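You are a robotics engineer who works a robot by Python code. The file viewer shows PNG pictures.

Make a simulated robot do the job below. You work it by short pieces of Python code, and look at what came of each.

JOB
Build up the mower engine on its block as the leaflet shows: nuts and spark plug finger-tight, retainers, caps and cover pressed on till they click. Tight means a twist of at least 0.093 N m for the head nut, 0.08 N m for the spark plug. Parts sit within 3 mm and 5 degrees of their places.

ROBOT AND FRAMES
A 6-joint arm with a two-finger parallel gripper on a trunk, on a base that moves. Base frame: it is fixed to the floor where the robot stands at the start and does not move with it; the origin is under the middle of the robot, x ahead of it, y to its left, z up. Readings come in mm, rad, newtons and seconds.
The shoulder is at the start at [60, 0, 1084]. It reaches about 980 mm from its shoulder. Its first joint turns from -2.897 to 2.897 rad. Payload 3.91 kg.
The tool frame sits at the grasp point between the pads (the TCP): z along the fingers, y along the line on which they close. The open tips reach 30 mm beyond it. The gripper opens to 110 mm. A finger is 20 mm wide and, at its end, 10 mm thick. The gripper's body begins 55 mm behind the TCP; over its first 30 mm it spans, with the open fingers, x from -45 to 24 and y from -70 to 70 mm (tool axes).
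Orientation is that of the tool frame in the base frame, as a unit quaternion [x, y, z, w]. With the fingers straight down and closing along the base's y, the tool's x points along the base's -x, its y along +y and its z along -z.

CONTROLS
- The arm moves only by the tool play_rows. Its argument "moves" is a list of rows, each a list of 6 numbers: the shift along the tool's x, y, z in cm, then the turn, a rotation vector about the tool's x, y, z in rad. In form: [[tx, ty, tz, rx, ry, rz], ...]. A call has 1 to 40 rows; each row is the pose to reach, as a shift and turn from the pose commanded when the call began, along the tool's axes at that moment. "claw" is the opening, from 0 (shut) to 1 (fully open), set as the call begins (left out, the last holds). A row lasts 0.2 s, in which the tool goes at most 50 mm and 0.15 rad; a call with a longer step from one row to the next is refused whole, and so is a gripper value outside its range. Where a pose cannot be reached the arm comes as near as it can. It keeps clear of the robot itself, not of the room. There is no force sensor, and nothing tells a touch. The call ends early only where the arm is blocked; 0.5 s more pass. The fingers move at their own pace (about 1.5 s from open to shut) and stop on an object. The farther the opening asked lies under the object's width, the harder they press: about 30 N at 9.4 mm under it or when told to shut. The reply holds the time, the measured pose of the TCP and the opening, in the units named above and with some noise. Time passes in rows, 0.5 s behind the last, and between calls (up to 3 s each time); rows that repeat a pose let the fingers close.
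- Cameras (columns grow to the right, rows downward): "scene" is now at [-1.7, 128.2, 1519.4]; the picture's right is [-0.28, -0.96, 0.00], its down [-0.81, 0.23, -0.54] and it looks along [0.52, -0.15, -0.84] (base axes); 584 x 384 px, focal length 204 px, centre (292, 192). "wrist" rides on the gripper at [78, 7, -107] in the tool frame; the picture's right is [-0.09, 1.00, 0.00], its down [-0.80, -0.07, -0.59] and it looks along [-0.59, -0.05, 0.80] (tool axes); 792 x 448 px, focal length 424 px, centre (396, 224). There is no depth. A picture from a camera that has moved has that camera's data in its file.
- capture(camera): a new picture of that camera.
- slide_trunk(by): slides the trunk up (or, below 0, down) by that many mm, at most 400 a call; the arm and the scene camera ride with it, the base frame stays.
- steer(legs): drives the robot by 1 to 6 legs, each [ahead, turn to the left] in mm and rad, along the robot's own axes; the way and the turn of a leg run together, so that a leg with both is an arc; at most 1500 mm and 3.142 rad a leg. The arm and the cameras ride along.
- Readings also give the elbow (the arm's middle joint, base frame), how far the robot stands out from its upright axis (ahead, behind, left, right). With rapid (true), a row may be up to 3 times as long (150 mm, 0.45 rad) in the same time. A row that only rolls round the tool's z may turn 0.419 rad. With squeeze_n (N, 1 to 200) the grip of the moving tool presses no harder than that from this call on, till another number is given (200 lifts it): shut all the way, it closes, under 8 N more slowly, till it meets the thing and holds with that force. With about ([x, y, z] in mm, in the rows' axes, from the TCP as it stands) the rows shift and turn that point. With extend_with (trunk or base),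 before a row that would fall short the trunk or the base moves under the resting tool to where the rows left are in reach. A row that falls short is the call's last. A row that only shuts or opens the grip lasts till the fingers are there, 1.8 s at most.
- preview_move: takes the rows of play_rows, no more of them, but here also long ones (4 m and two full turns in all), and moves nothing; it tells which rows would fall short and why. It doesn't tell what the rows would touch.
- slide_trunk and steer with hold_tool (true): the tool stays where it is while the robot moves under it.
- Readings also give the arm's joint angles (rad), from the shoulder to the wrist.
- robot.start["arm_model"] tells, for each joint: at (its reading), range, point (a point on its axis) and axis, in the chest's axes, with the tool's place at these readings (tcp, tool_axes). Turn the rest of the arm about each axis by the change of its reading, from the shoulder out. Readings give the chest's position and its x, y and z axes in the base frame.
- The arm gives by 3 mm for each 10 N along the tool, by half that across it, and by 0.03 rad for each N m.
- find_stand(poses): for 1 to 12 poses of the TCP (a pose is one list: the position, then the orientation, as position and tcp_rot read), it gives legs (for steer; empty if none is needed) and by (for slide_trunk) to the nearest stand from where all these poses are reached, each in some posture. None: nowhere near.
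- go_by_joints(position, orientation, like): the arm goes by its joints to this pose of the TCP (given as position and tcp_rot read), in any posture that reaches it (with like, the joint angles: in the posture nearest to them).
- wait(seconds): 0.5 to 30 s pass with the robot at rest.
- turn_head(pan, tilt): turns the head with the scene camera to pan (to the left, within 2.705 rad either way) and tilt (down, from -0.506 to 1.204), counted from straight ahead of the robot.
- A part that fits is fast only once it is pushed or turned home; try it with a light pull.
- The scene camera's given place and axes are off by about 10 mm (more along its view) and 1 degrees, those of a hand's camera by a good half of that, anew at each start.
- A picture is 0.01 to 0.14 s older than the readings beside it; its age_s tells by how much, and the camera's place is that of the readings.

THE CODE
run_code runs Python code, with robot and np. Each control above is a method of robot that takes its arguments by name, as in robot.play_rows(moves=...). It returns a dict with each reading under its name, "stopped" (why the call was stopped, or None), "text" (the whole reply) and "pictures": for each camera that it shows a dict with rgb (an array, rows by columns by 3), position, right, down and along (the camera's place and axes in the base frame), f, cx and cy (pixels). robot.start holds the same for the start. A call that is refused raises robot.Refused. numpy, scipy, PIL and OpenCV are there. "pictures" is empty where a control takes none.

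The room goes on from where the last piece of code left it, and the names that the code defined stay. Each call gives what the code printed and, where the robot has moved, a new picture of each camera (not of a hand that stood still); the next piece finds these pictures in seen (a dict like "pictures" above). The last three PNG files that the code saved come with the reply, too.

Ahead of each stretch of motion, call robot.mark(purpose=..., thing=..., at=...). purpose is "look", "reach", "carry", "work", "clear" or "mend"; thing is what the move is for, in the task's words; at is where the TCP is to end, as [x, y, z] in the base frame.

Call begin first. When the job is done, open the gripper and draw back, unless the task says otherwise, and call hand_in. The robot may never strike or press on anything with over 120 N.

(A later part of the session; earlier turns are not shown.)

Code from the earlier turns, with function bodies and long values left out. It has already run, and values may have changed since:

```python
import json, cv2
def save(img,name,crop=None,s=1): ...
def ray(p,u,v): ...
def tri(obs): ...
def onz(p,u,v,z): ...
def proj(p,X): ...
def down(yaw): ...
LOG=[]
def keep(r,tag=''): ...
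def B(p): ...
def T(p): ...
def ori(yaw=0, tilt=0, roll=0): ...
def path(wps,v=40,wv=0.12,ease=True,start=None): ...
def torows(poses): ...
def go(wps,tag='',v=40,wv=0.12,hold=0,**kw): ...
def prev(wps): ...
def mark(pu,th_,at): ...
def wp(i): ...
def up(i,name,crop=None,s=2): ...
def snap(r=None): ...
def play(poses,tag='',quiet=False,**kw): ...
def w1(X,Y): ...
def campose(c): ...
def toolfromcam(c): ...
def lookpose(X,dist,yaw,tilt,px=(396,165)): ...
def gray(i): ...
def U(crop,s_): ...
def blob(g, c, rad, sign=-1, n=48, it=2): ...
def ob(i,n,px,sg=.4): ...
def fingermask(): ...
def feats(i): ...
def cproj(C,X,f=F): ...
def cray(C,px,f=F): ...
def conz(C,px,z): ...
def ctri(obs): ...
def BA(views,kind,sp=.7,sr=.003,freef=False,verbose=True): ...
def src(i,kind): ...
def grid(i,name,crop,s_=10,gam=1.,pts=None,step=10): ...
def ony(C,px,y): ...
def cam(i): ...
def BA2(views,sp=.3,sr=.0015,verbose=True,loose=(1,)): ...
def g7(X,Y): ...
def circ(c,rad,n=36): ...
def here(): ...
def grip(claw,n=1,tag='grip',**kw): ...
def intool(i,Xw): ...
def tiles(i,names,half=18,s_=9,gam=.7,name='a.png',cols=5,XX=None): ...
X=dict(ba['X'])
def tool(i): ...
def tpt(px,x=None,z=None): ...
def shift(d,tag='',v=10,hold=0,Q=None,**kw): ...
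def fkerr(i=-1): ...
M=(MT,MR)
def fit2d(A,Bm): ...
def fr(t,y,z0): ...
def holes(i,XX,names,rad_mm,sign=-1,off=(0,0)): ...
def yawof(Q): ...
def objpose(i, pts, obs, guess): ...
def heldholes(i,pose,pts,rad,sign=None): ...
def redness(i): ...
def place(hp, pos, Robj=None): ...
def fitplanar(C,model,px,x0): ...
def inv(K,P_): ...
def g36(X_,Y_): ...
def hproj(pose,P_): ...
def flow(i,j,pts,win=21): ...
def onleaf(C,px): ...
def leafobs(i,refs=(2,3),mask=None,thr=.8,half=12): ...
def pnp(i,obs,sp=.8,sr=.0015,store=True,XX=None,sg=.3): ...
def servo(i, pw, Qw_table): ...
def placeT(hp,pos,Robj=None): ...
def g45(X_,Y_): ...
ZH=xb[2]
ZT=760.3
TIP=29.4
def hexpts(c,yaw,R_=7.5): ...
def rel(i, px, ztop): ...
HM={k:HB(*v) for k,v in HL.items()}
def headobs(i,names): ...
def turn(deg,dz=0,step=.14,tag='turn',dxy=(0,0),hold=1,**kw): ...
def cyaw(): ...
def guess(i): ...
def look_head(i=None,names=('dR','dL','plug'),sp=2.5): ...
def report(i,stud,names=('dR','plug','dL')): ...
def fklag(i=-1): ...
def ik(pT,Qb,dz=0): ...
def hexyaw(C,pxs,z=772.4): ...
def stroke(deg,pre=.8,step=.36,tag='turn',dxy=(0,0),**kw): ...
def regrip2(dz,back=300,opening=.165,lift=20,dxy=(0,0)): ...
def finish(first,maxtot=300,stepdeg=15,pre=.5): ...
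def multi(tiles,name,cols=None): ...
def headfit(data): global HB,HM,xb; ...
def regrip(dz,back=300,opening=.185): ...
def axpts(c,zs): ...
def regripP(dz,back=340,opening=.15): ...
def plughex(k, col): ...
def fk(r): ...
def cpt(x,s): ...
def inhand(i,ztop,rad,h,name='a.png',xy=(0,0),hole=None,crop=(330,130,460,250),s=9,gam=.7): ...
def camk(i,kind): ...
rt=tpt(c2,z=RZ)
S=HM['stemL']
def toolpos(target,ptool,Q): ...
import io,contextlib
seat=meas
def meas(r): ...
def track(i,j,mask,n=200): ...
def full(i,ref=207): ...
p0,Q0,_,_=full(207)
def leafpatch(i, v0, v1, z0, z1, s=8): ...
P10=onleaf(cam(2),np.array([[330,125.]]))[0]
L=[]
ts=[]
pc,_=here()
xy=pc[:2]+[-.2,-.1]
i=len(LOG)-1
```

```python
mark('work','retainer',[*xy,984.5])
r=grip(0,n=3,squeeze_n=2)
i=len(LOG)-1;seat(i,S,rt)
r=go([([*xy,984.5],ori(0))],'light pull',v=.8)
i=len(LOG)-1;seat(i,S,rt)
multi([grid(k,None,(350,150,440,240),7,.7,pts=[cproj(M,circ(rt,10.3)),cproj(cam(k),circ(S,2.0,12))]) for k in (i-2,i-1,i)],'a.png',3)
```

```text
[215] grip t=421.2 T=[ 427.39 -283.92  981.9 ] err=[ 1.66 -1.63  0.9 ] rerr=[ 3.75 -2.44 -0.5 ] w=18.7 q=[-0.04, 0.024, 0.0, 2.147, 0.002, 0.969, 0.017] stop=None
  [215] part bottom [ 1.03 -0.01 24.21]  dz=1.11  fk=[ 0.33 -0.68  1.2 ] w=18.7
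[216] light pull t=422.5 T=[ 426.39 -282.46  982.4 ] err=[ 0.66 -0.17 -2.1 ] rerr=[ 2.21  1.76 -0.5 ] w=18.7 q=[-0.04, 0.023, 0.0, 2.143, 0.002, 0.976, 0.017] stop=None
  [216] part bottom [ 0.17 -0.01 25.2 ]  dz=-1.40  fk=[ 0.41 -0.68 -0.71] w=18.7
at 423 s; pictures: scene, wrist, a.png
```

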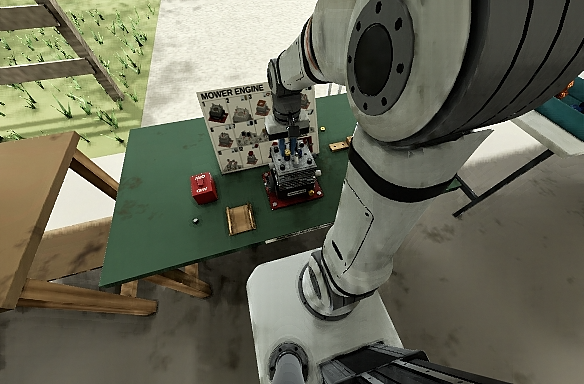

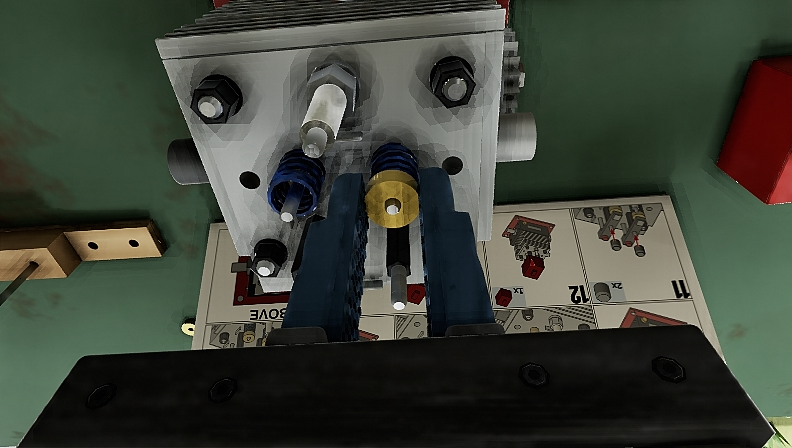

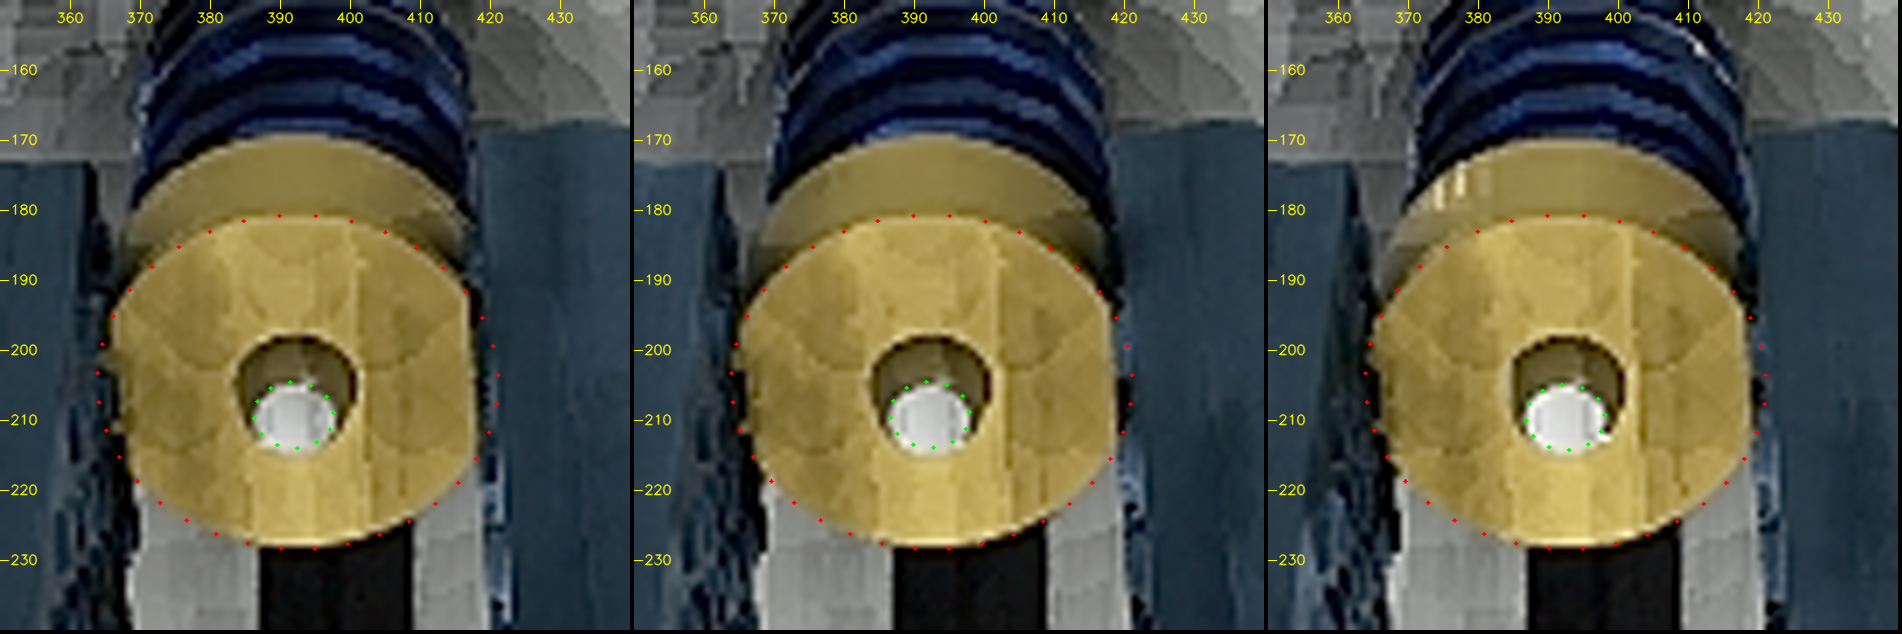

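```python
print(onleaf(cam(2),np.array([[248.,20],[252,150],[259,340]])))
pc,_=here()
mark('clear','retainer',[pc[0],pc[1],1018])
r=grip(.26,quiet=True)
r=go([([pc[0],pc[1],1018],ori(0))],'rise',v=20,quiet=True)
i=len(LOG)-1
with contextlib.redirect_stdout(io.StringIO()): look_head(i,sp=1.2,names=('dL','dR'))
c=cproj(cam(i),[S[0],S[1],ZH+32]);k=i
t=np.array([704,-539.1,ZT+TIP+22])
mark('reach','retainer',[704,-539.1,ZT+TIP+2])
r=go([([450,-370,1026],ori(15)),([530,-480,1015],ori(42)),([640,-545,960],ori(72)),([698,-543,885],ori(90)),([704,-539.1,850],ori(90)),(t,ori(90))],'pre ret1',v=45,wv=.14,claw=.30)
i=len(LOG)-1;print(i,fkerr(i))
px=cproj(cam(i),X['ret1']);print(px)
multi([grid(k,None,(c[0]-60,c[1]-60,c[0]+60,c[1]+50),8,.8,pts=[cproj(cam(k),circ([S[0],S[1],ZH+32],10.4)),cproj(cam(k),circ([S[0],S[1],ZH+24],10.4)),cproj(cam(k),circ(S,2,12))]),
grid(i,None,(px[0]-60,px[1]-60,px[0]+60,px[1]+50),8,.8,pts=[cproj(cam(i),circ(X['ret1'],10.4)),cproj(cam(i),circ(X['ret1']-[0,0,8],10.4))])],'a.png',2)
```

```text
[[ 575.2  -466.01  791.65]
 [ 621.55 -466.92  872.22]
 [ 685.88 -467.39  984.01]]
[219] pre ret1 t=427.6 T=[ 704.43 -540.21  811.1 ] err=[ 0.43 -1.11 -0.6 ] rerr=[-1.25  1.57 -1.52] w=32.8 q=[0.342, 0.983, 0.0, 1.072, -0.002, 1.087, -1.934] stop=None
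219 (array([ 0.41, -0.48,  0.83]), array([-1.51,  1.04, -1.16]))
[392.46 174.86]
at 428 s; pictures: scene, wrist, a.png
```

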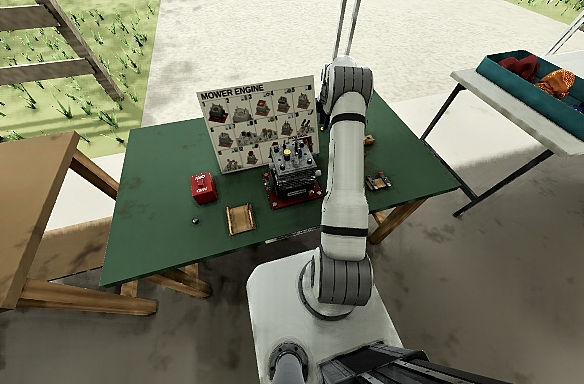

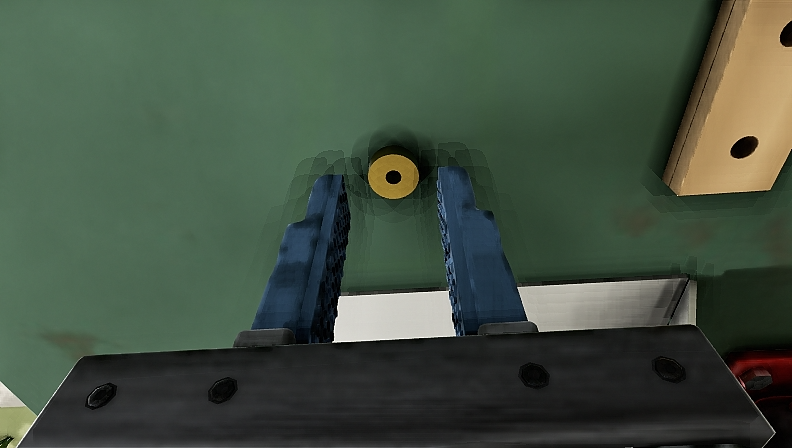

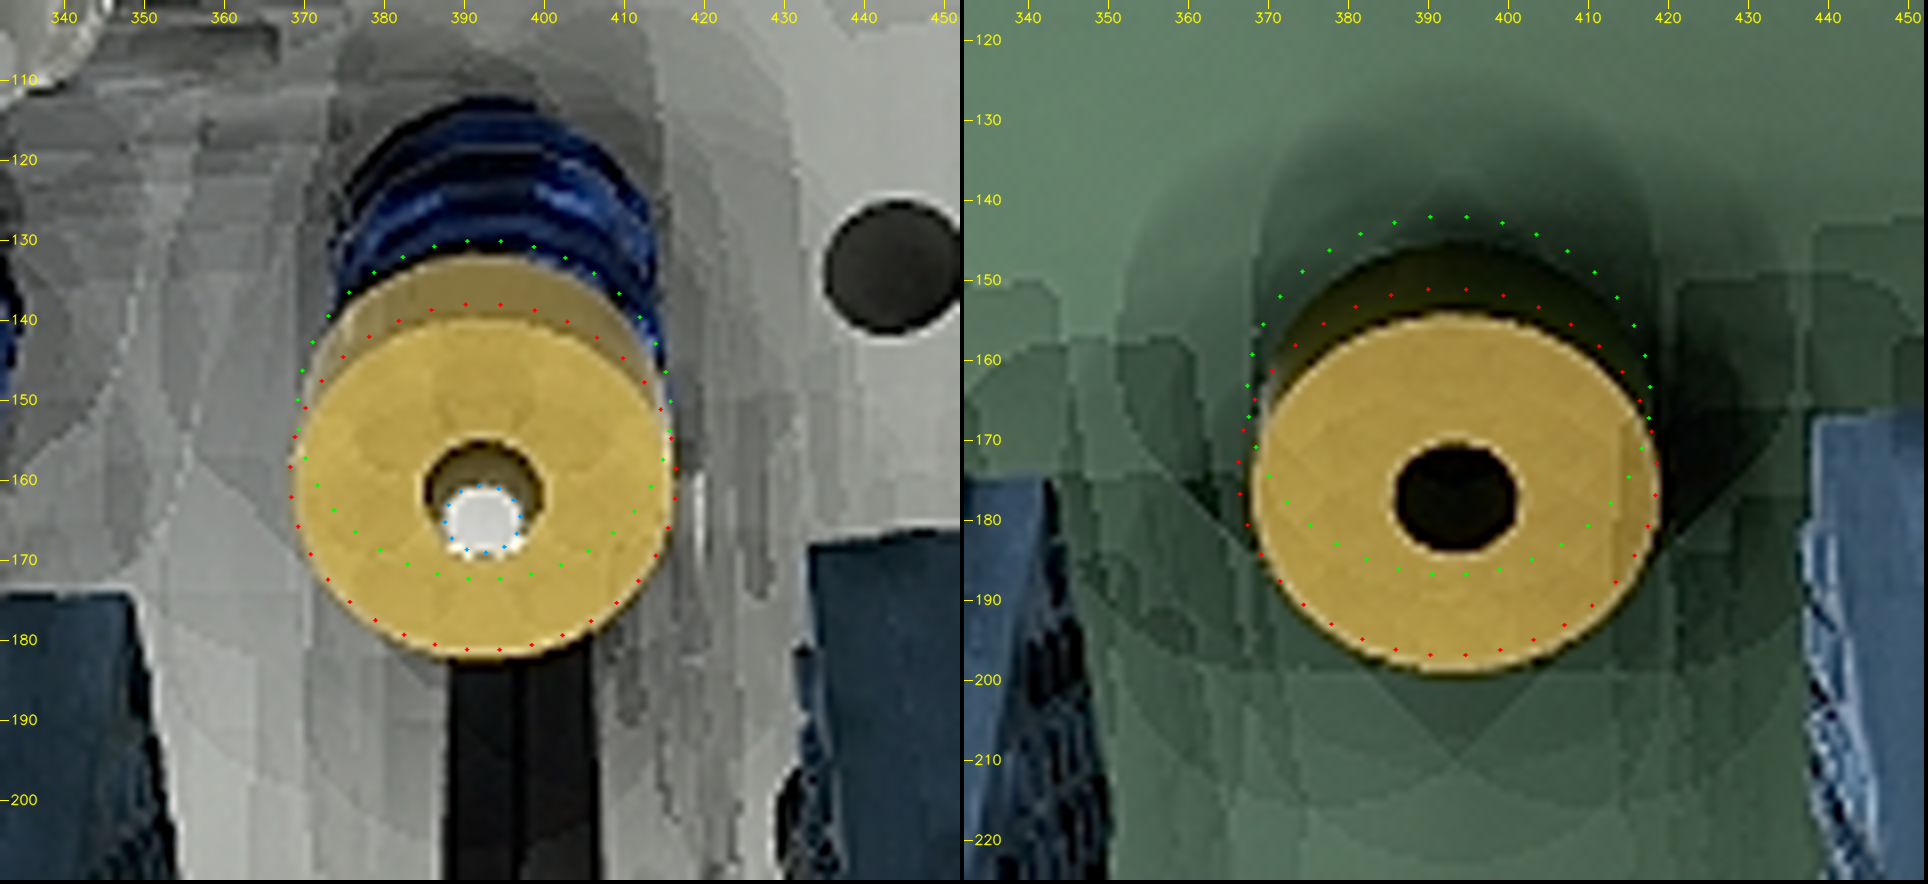

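```python
c,_=blob(gray(219),(393.5,177.2),7.5);print(c,_)
t=rel(219,c,768.3);print(t)
t[2]=ZT+TIP+2.0
r=go([(t,ori(90))],'down ret1',v=12)
print(fkerr())
r=grip(0,squeeze_n=200)
i=len(LOG)-1;print(i,fkerr(i))
c2,sz=blob(gray(i),cproj(M,np.array([0,0,23.4])),8);print(c2,sz)
RZ=23.4;rt=tpt(c2,z=RZ);print(rt)
assert 17<r['width']<21 and abs(rt[0])<2.5
S=HM['stemR']
t=toolpos(S+[0,0,4],rt+[0,0,8],ori(0));print(t)
mark('carry','retainer',toolpos([S[0],S[1],ZH+25],rt+[0,0,8],ori(0)))
p,_=here()
r=go([([p[0],p[1],850],ori(90)),([696,-543,890],ori(90)),([640,-545,960],ori(72)),([530,-480,1012],ori(40)),([440,-380,1022],ori(10)),([t[0],t[1]-8,1014],ori(0)),(t+[0,0,8],ori(0)),(t,ori(0))],'ret1 above',v=42,wv=.14)
i=len(LOG)-1;print(fkerr(i))
grid(i,'a.png',(300,100,600,250),5,.7,pts=[cproj(M,circ(rt,10.3)),cproj(cam(i),circ(HM['dL'],4.1)),cproj(cam(i),circ(HM['dR'],4.1))]);
```

```text
[393.46 177.3 ] (13.775233268737793, 15.504478454589844)
[ 703.7  -537.96  768.3 ]
[220] down ret1 t=428.3 T=[ 704.96 -539.71  790.1 ] err=[ 1.26 -1.76 -1.6 ] rerr=[-0.93  4.38 -1.52] w=32.8 q=[0.342, 1.007, 0.0, 1.084, -0.002, 1.052, -1.934] stop=None
(array([-0.19, -1.29, -0.03]), array([-1.17,  1.96, -1.09]))
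[221] grip t=429.1 T=[ 704.96 -539.71  790.  ] err=[ 1.26 -1.76 -1.7 ] rerr=[-0.93  4.38 -1.52] w=17.9 q=[0.342, 1.007, 0.0, 1.084, -0.002, 1.052, -1.934] stop=None
221 (array([-0.19, -1.29, -0.03]), array([-1.17,  1.96, -1.09]))
[392.45 204.19] (14.688141822814941, 17.311798095703125)
[-0.79  0.06 23.4 ]
[ 426.08 -320.75  998.5 ]
[222] ret1 above t=432.8 T=[ 426.71 -321.53  999.2 ] err=[ 0.62 -0.78  0.7 ] rerr=[-1.99  0.23 -4.47] w=18.2 q=[0.059, 0.005, 0.0, 2.115, -0.003, 1.019, -0.077] stop=None
(array([-0.03, -0.16,  1.49]), array([-2.81, -2.57, -3.7 ]))
at 433 s; pictures: scene, wrist, a.png
```

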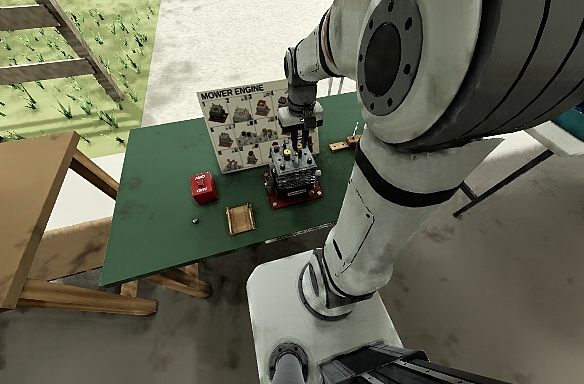

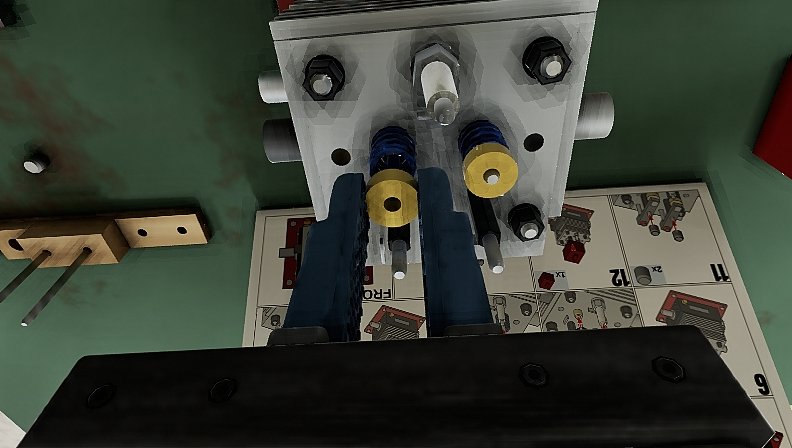

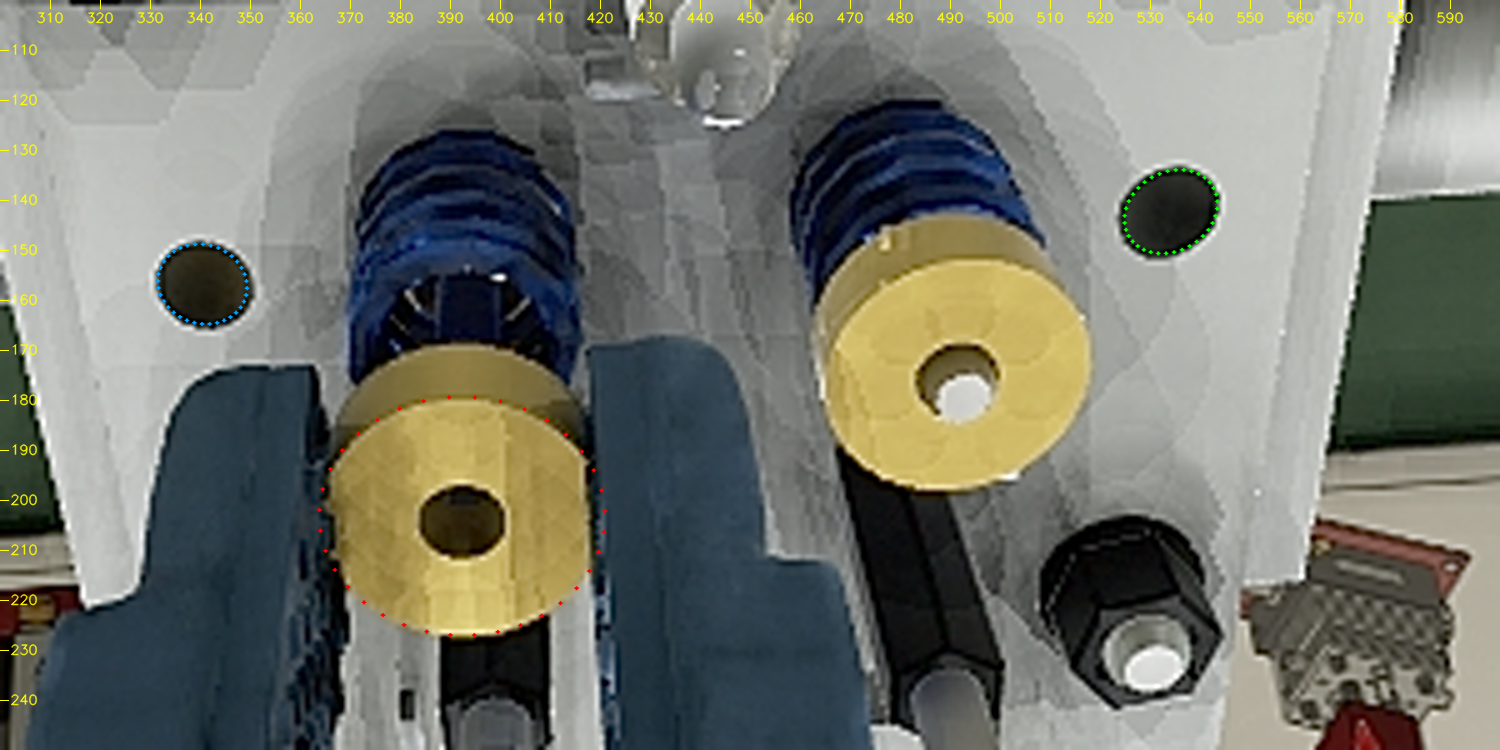

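```python
RZ=22.8;rt=tpt(c2,z=RZ);print(rt)
b,dz=seat(222,S,rt)
pc,_=here();xy=pc[:2]-b[:2]-[.3,.1]
z0=ZH+25.1+RZ+8-.4
r=go([([*xy,pc[2]-2.5],ori(0)),([*xy,z0+2.5],ori(0))],'on stem',v=4)
i=len(LOG)-1;b,dz=seat(i,S,rt)
assert dz<1.6
xy=xy-b[:2]*.7
mark('work','retainer',[*xy,z0])
r=go([([*xy,z0+1],ori(0)),([*xy,z0-7.5],ori(0))],'press',v=1.5,hold=2)
i=len(LOG)-1;seat(i,S,rt)
multi([grid(k,None,(350,150,440,240),7,.7,pts=[cproj(M,circ(rt,10.3)),cproj(cam(k),circ(S,2.0,12))]) for k in (i-1,i)],'a.png',3)
```

```text
[-0.39  0.1  22.8 ]
  [222] part bottom [-0.78 -0.11 41.49]  dz=0.79  fk=[-0.03 -0.16  1.49] w=18.2
[223] on stem t=434.0 T=[ 426.24 -320.91  984.1 ] err=[-0.33 -0.17 -0.9 ] rerr=[-1.76  2.21 -2.49] w=18.2 q=[0.059, 0.026, 0.0, 2.135, -0.002, 0.983, -0.08] stop=None
  [223] part bottom [ 0.21 -0.05 27.64]  dz=0.44  fk=[-0.01 -0.02  0.37] w=18.2
[224] press t=436.3 T=[ 426.97 -321.28  981.2 ] err=[ 0.55 -0.58  6.2 ] rerr=[ 3.52 -4.43 -4.47] w=18.2 q=[0.061, 0.028, 0.0, 2.143, 0.002, 0.967, -0.084] stop=None
  [224] part bottom [ 0.06  0.14 24.59]  dz=7.38  fk=[ 0.38 -0.15  7.49] w=18.2
at 436 s; pictures: scene, wrist, a.png
```

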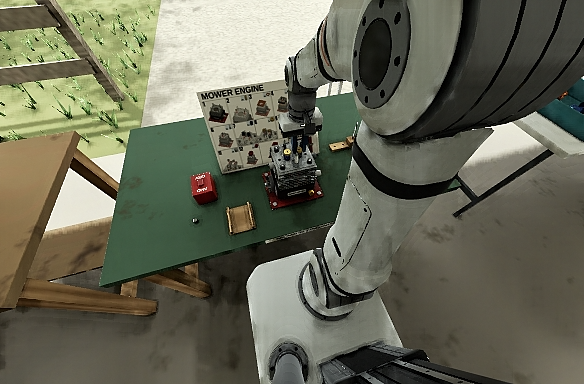

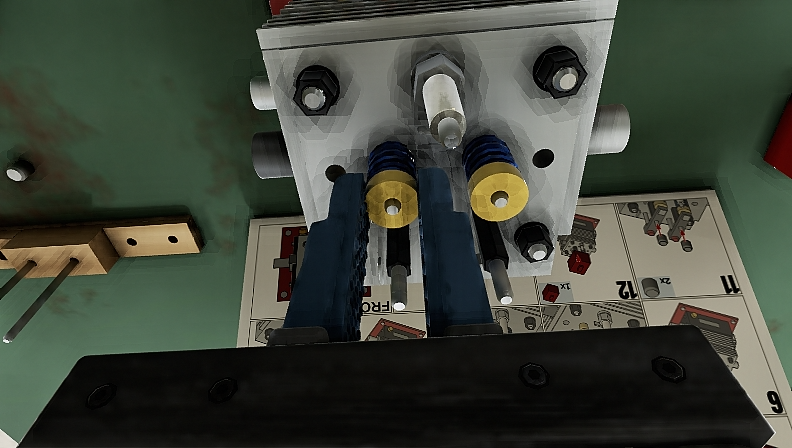

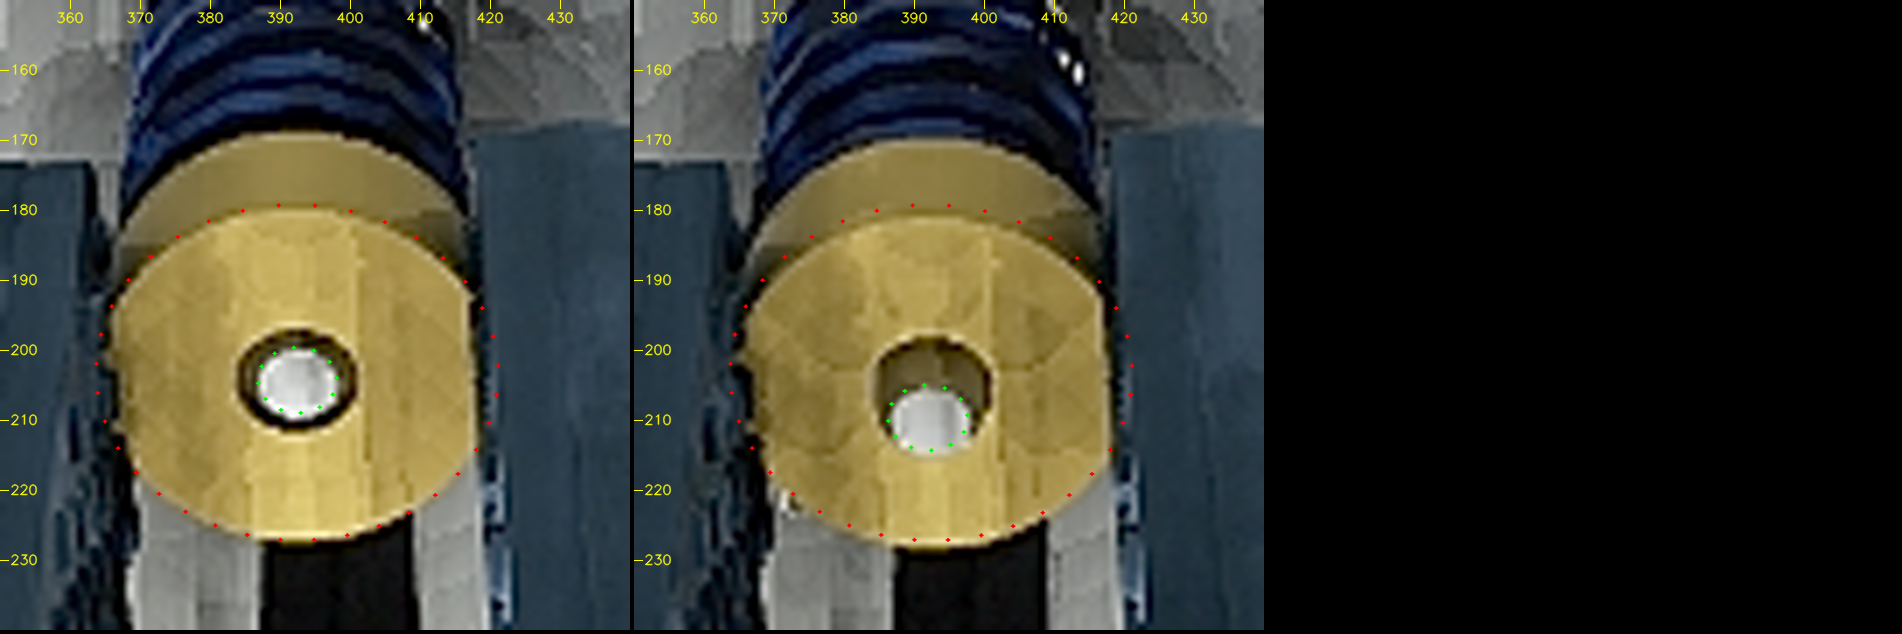

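```python
zt=ZH+24.59+30.8
r=go([([*xy,zt-1.2],ori(0))],'ease',v=1.3,quiet=True)
i=len(LOG)-1;seat(i,S,rt)
r=grip(0,n=3,squeeze_n=2,quiet=True)
r=go([([*xy,zt+2.0],ori(0))],'light pull',v=.8)
i=len(LOG)-1;seat(i,S,rt)
multi([grid(k,None,(350,150,440,240),7,.7,pts=[cproj(M,circ(rt,10.3)),cproj(cam(k),circ(S,2.0,12))]) for k in (i-3,i-2,i)],'a.png',3)
```

```text
[225] part bottom [-0.13  0.09 24.64]  dz=1.25  fk=[ 0.13 -0.13  1.96] w=18.2
[227] light pull t=440.0 T=[ 425.6  -321.89  982.4 ] err=[-0.82 -1.19 -1.99] rerr=[ 5.73 -2.67 -6.46] w=19.0 q=[0.065, 0.024, 0.0, 2.143, 0.007, 0.97, -0.087] stop=None
  [227] part bottom [-0.02  0.18 25.21]  dz=-1.38  fk=[-0.33 -0.75 -0.94] w=19.0
at 440 s; pictures: scene, wrist, a.png
```

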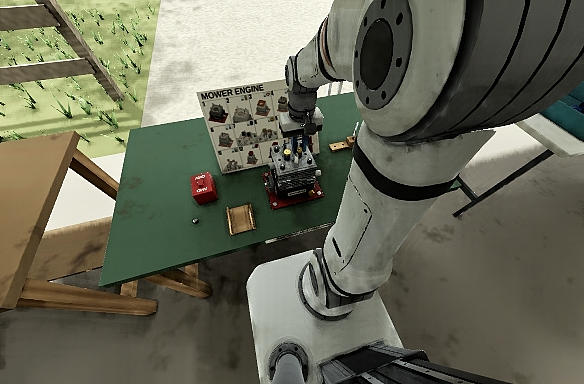

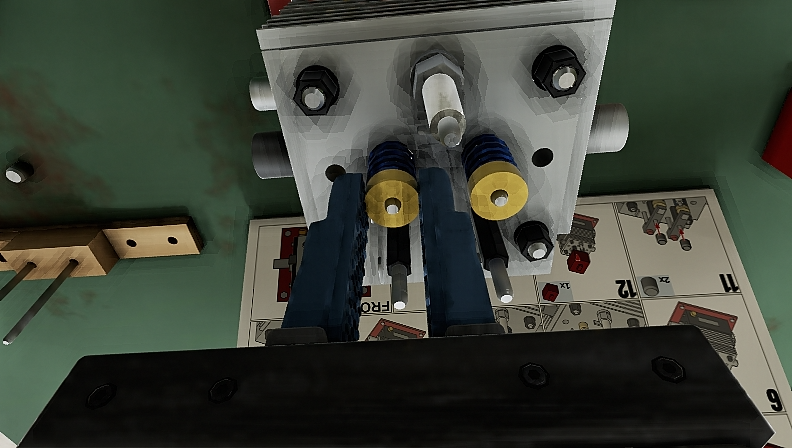

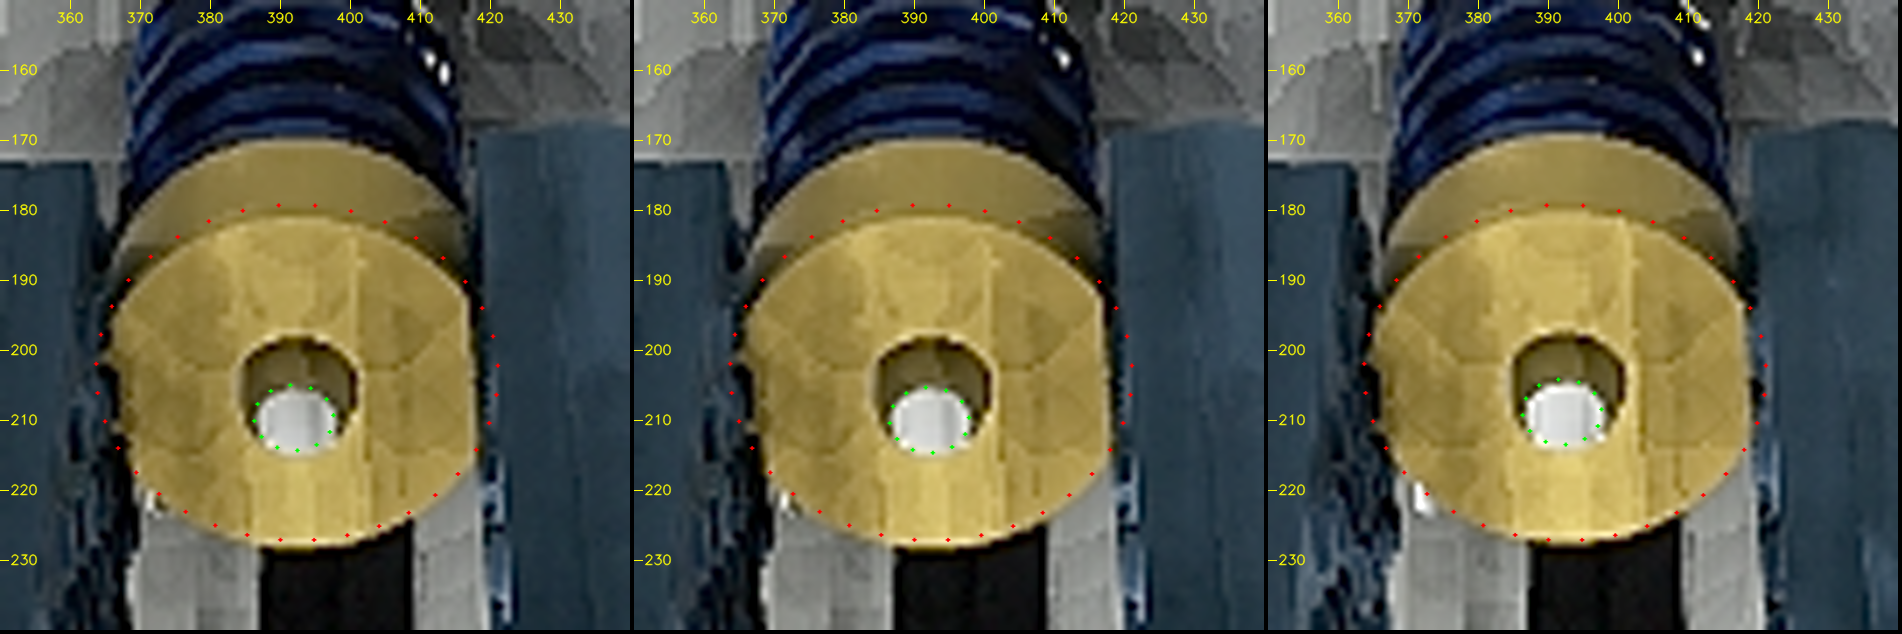

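```python
def views(P,maxd=420,ymax=325,m=15):
    L=[]
    for i in range(len(LOG)):
        try: C=cam(i);w=wp(i)
        except Exception: continue
        d=C[1].inv().apply(P-C[0]);px=cproj(C,P)
        if 0<d[2]<maxd and m<px[0]<792-m and m<px[1]<ymax:
            dd=P-C[0];L.append((round(np.linalg.norm(d)),i,np.round(px).astype(int).tolist(),round(np.degrees(np.arctan2(dd[1],dd[0])))))
    L.sort();return L
print(views(np.array([575,-644,840.]),500))
print(views(X['rod2'],500))
```

```text
[(81, 18, [248, 112], 25), (81, 19, [248, 112], 25), (100, 151, [520, 68], -22), (100, 152, [520, 68], -22), (103, 20, [279, 70], 25), (107, 17, [278, 72], 25), (130, 153, [493, 34], -22), (137, 150, [487, 30], -23), (240, 7, [216, 207], -27), (470, 149, [609, 325], -79), (473, 226, [21, 302], -55), (474, 224, [22, 299], -55), (474, 225, [22, 299], -55), (474, 227, [22, 300], -55), (476, 223, [25, 297], -55), (484, 222, [39, 285], -55), (487, 186, [41, 279], -55), (488, 74, [675, 322], -67), (493, 189, [51, 268], -55), (514, 45, [60, 256], -56), (525, 196, [18, 263], -58)]
[(69, 151, [497, 271], -48), (69, 152, [497, 271], -48), (94, 153, [470, 173], -47), (101, 150, [464, 158], -48), (215, 7, [131, 252], -34)]
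at 440 s; pictures: none, as the robot has not moved
```

```python
ts=[grid(i,None,(0,0,792,448),1.25,.7,step=50,pts=[cproj(cam(i),np.array([X['rod1'],X['rod2']])),cproj(cam(i),np.array([[*X['rod1'][:2],796],[*X['rod2'][:2],796]]))]) for i in (7,153,150,17,149,74)]
multi(ts,'a.png',2)
```

```text
at 440 s; pictures: a.png
```

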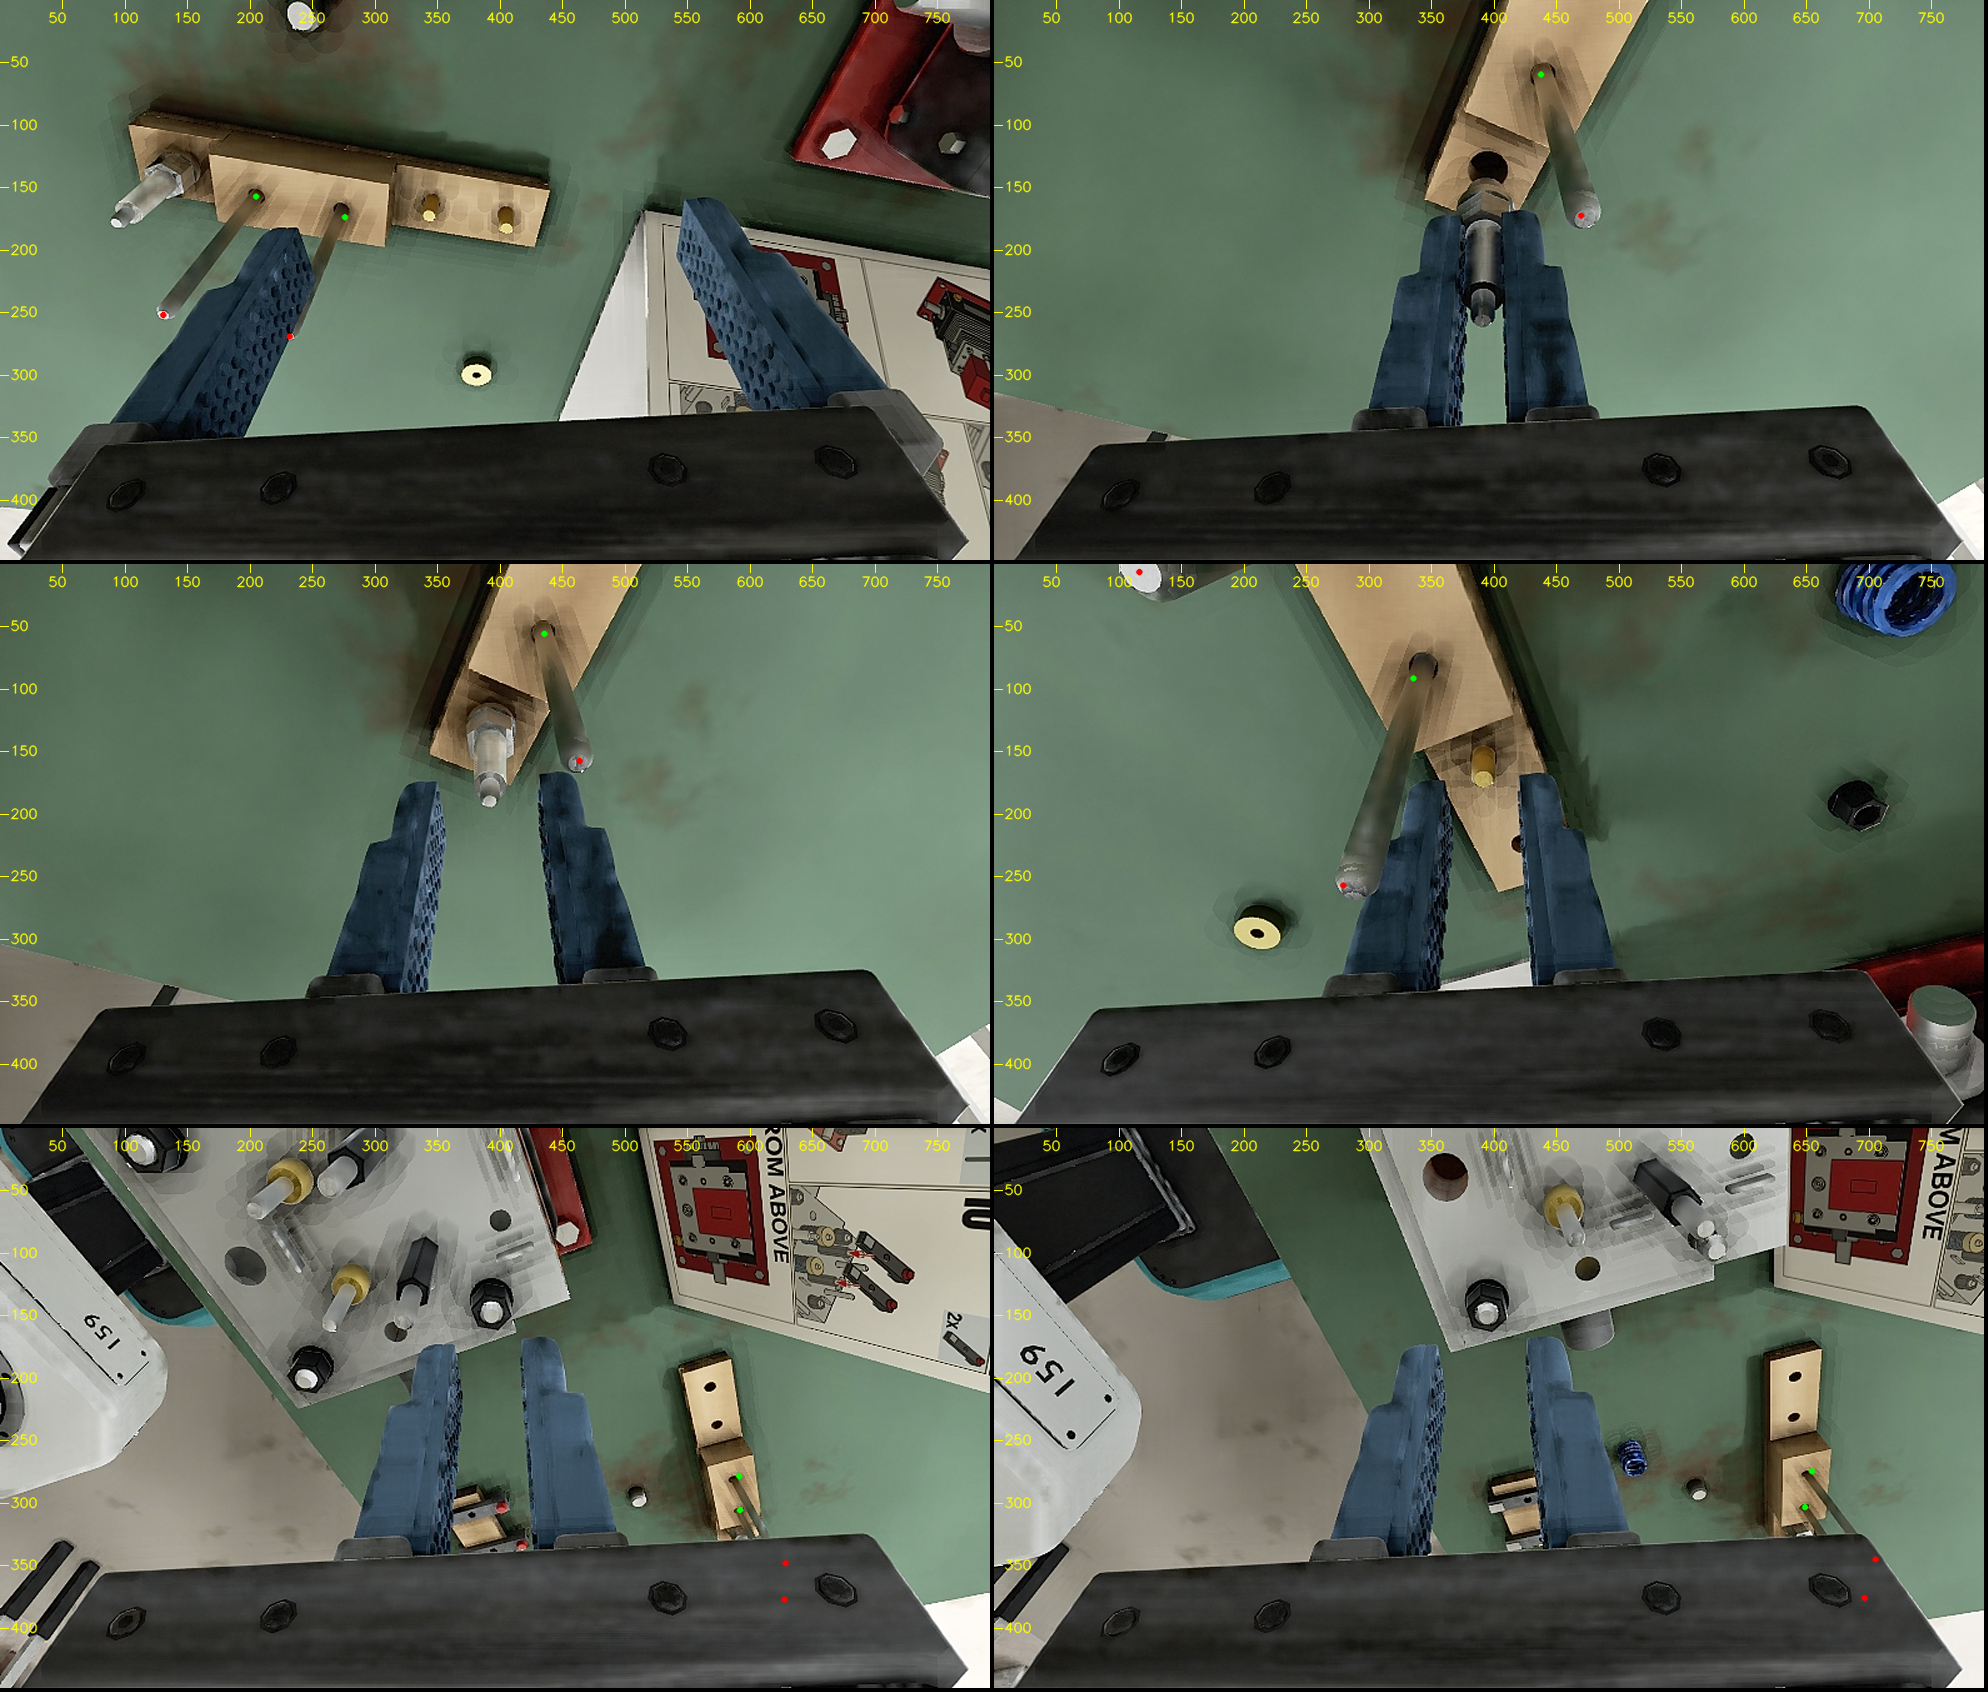

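```python
ts=[]
for i,n in [(17,'rod1'),(18,'rod1'),(222,'rod1'),(227,'rod1'),(150,'rod2'),(151,'rod2'),(7,'rod2'),(153,'rod2')]:
    for P in (X[n],np.array([*X[n][:2],796])):
        px=cproj(cam(i),P)
        if not(5<px[0]<787 and 5<px[1]<443): continue
        t=grid(i,None,(px[0]-24,px[1]-24,px[0]+24,px[1]+24),10,.7,pts=[px]);cv2.putText(t,f'{n} {i}',(60,t.shape[0]-8),0,.6,(255,0,255),2);ts.append(t)
multi(ts,'a.png',4)
```

```text
at 440 s; pictures: a.png
```

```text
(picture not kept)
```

```python
D={17:((288,260.5),(343.6,81.7)),18:((252.5,408.2),(338.7,111)),222:((24.2,324.5),(88,250.8)),227:((5.9,343.1),(74.2,262.6))}
E={150:((462.7,159.5),(434.3,54.2)),151:((504.3,275.5),(448,86.3)),7:((130.6,252),(205.5,157.3)),153:((472.8,175),(439.1,59.7))}
for nm,DD in (('rod1',D),('rod2',E)):
    print(nm,'top',ctri([(cam(i),v[0]) for i,v in DD.items()]),'hole',ctri([(cam(i),v[1]) for i,v in DD.items()]))
    for i,v in DD.items():
        h=conz(cam(i),v[1],796.3)
        print(i,h,[np.round(conz(cam(i),v[0],z)[:2]-h[:2],1).tolist() for z in (882.3,883.3,884.3)])
```

```text
rod1 top (array([ 574.38, -623.53,  884.79]), [[-1.6, 2.4], [-6.0, 5.5], [0.3, -0.7], [-0.3, -1.0]]) hole (array([ 572.65, -625.05,  797.48]), [[-0.5, 2.3], [-2.1, 0.5], [-0.4, -0.6], [-0.4, -0.4]])
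17 [ 572.43 -625.37  796.3 ] [[3.0, 3.2], [2.4, 2.5], [1.7, 1.8]]
18 [ 572.36 -624.58  796.3 ] [[3.8, 3.7], [2.5, 2.3], [1.3, 1.0]]
222 [ 574.29 -626.31  796.3 ] [[3.5, -1.5], [2.4, -0.1], [1.4, 1.3]]
227 [ 574.13 -626.24  796.3 ] [[4.3, -1.7], [3.1, -0.1], [2.0, 1.4]]
rod2 top (array([ 573.28, -665.62,  883.35]), [[2.9, 0.2], [-4.5, -2.1], [-0.4, 0.9], [-1.1, -0.3]]) hole (array([ 572.71, -664.9 ,  795.89]), [[2.0, 1.0], [-2.0, -0.4], [0.0, 0.2], [-0.7, -0.8]])
150 [ 571.73 -664.78  796.3 ] [[1.3, -1.5], [0.9, -1.1], [0.6, -0.7]]
151 [ 573.27 -664.67  796.3 ] [[1.6, -1.8], [0.9, -1.1], [0.3, -0.4]]
7 [ 572.33 -664.75  796.3 ] [[1.4, -1.3], [0.4, -0.6], [-0.5, 0.0]]
153 [ 573.01 -664.96  796.3 ] [[0.9, -1.1], [0.5, -0.7], [0.1, -0.2]]
at 440 s; pictures: none, as the robot has not moved
```

```python
X['rod1']=np.array([574.3,-623.6,884.3]);X['rod2']=np.array([573,-665.3,884.3])
RH={'rod1':np.array([572.7,-625,796.3]),'rod2':np.array([572.7,-664.9,796.3])}
pc,_=here()
mark('clear','retainer',[pc[0],pc[1],1018])
r=grip(.26,quiet=True)
r=go([([pc[0],pc[1],1018],ori(0))],'rise',v=20,quiet=True)
k=len(LOG)-1
with contextlib.redirect_stdout(io.StringIO()): look_head(k,sp=1.2,names=('dL','dR'))
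c=cproj(cam(k),[427,-301,ZH+32])
t=np.array([*RH['rod1'][:2],884.3+TIP+8])
mark('reach','pushrod',[*RH['rod1'][:2],899.7])
r=go([([450,-390,1024],ori(-10)),([530,-540,990],ori(-33)),([570,-618,948],ori(-45)),(t,ori(-45))],'pre rod1',v=45,claw=.2)
i=len(LOG)-1;print(i,fkerr(i))
multi([grid(k,None,(c[0]-80,c[1]-60,c[0]+80,c[1]+50),6,.8,pts=[cproj(cam(k),np.r_[circ([*HM['stemL'][:2],ZH+33],10.4),circ([*HM['stemR'][:2],ZH+33],10.4)])]),
grid(i,None,(340,70,450,220),8,.8,pts=[cproj(cam(i),circ(X['rod1'],2,12)),cproj(cam(i),circ(RH['rod1'],3.7,16))])],'a.png',2)
```

```text
[230] pre rod1 t=444.1 T=[ 574.87 -625.76  920.7 ] err=[ 2.17 -0.76 -1.  ] rerr=[ 4.47 -0.19 -2.76] w=22.2 q=[0.548, 0.654, 0.0, 1.386, 0.002, 1.103, 0.213] stop=None
230 (array([0.99, 0.53, 0.18]), array([2.1 , 0.27, 0.22]))
at 444 s; pictures: scene, wrist, a.png
```

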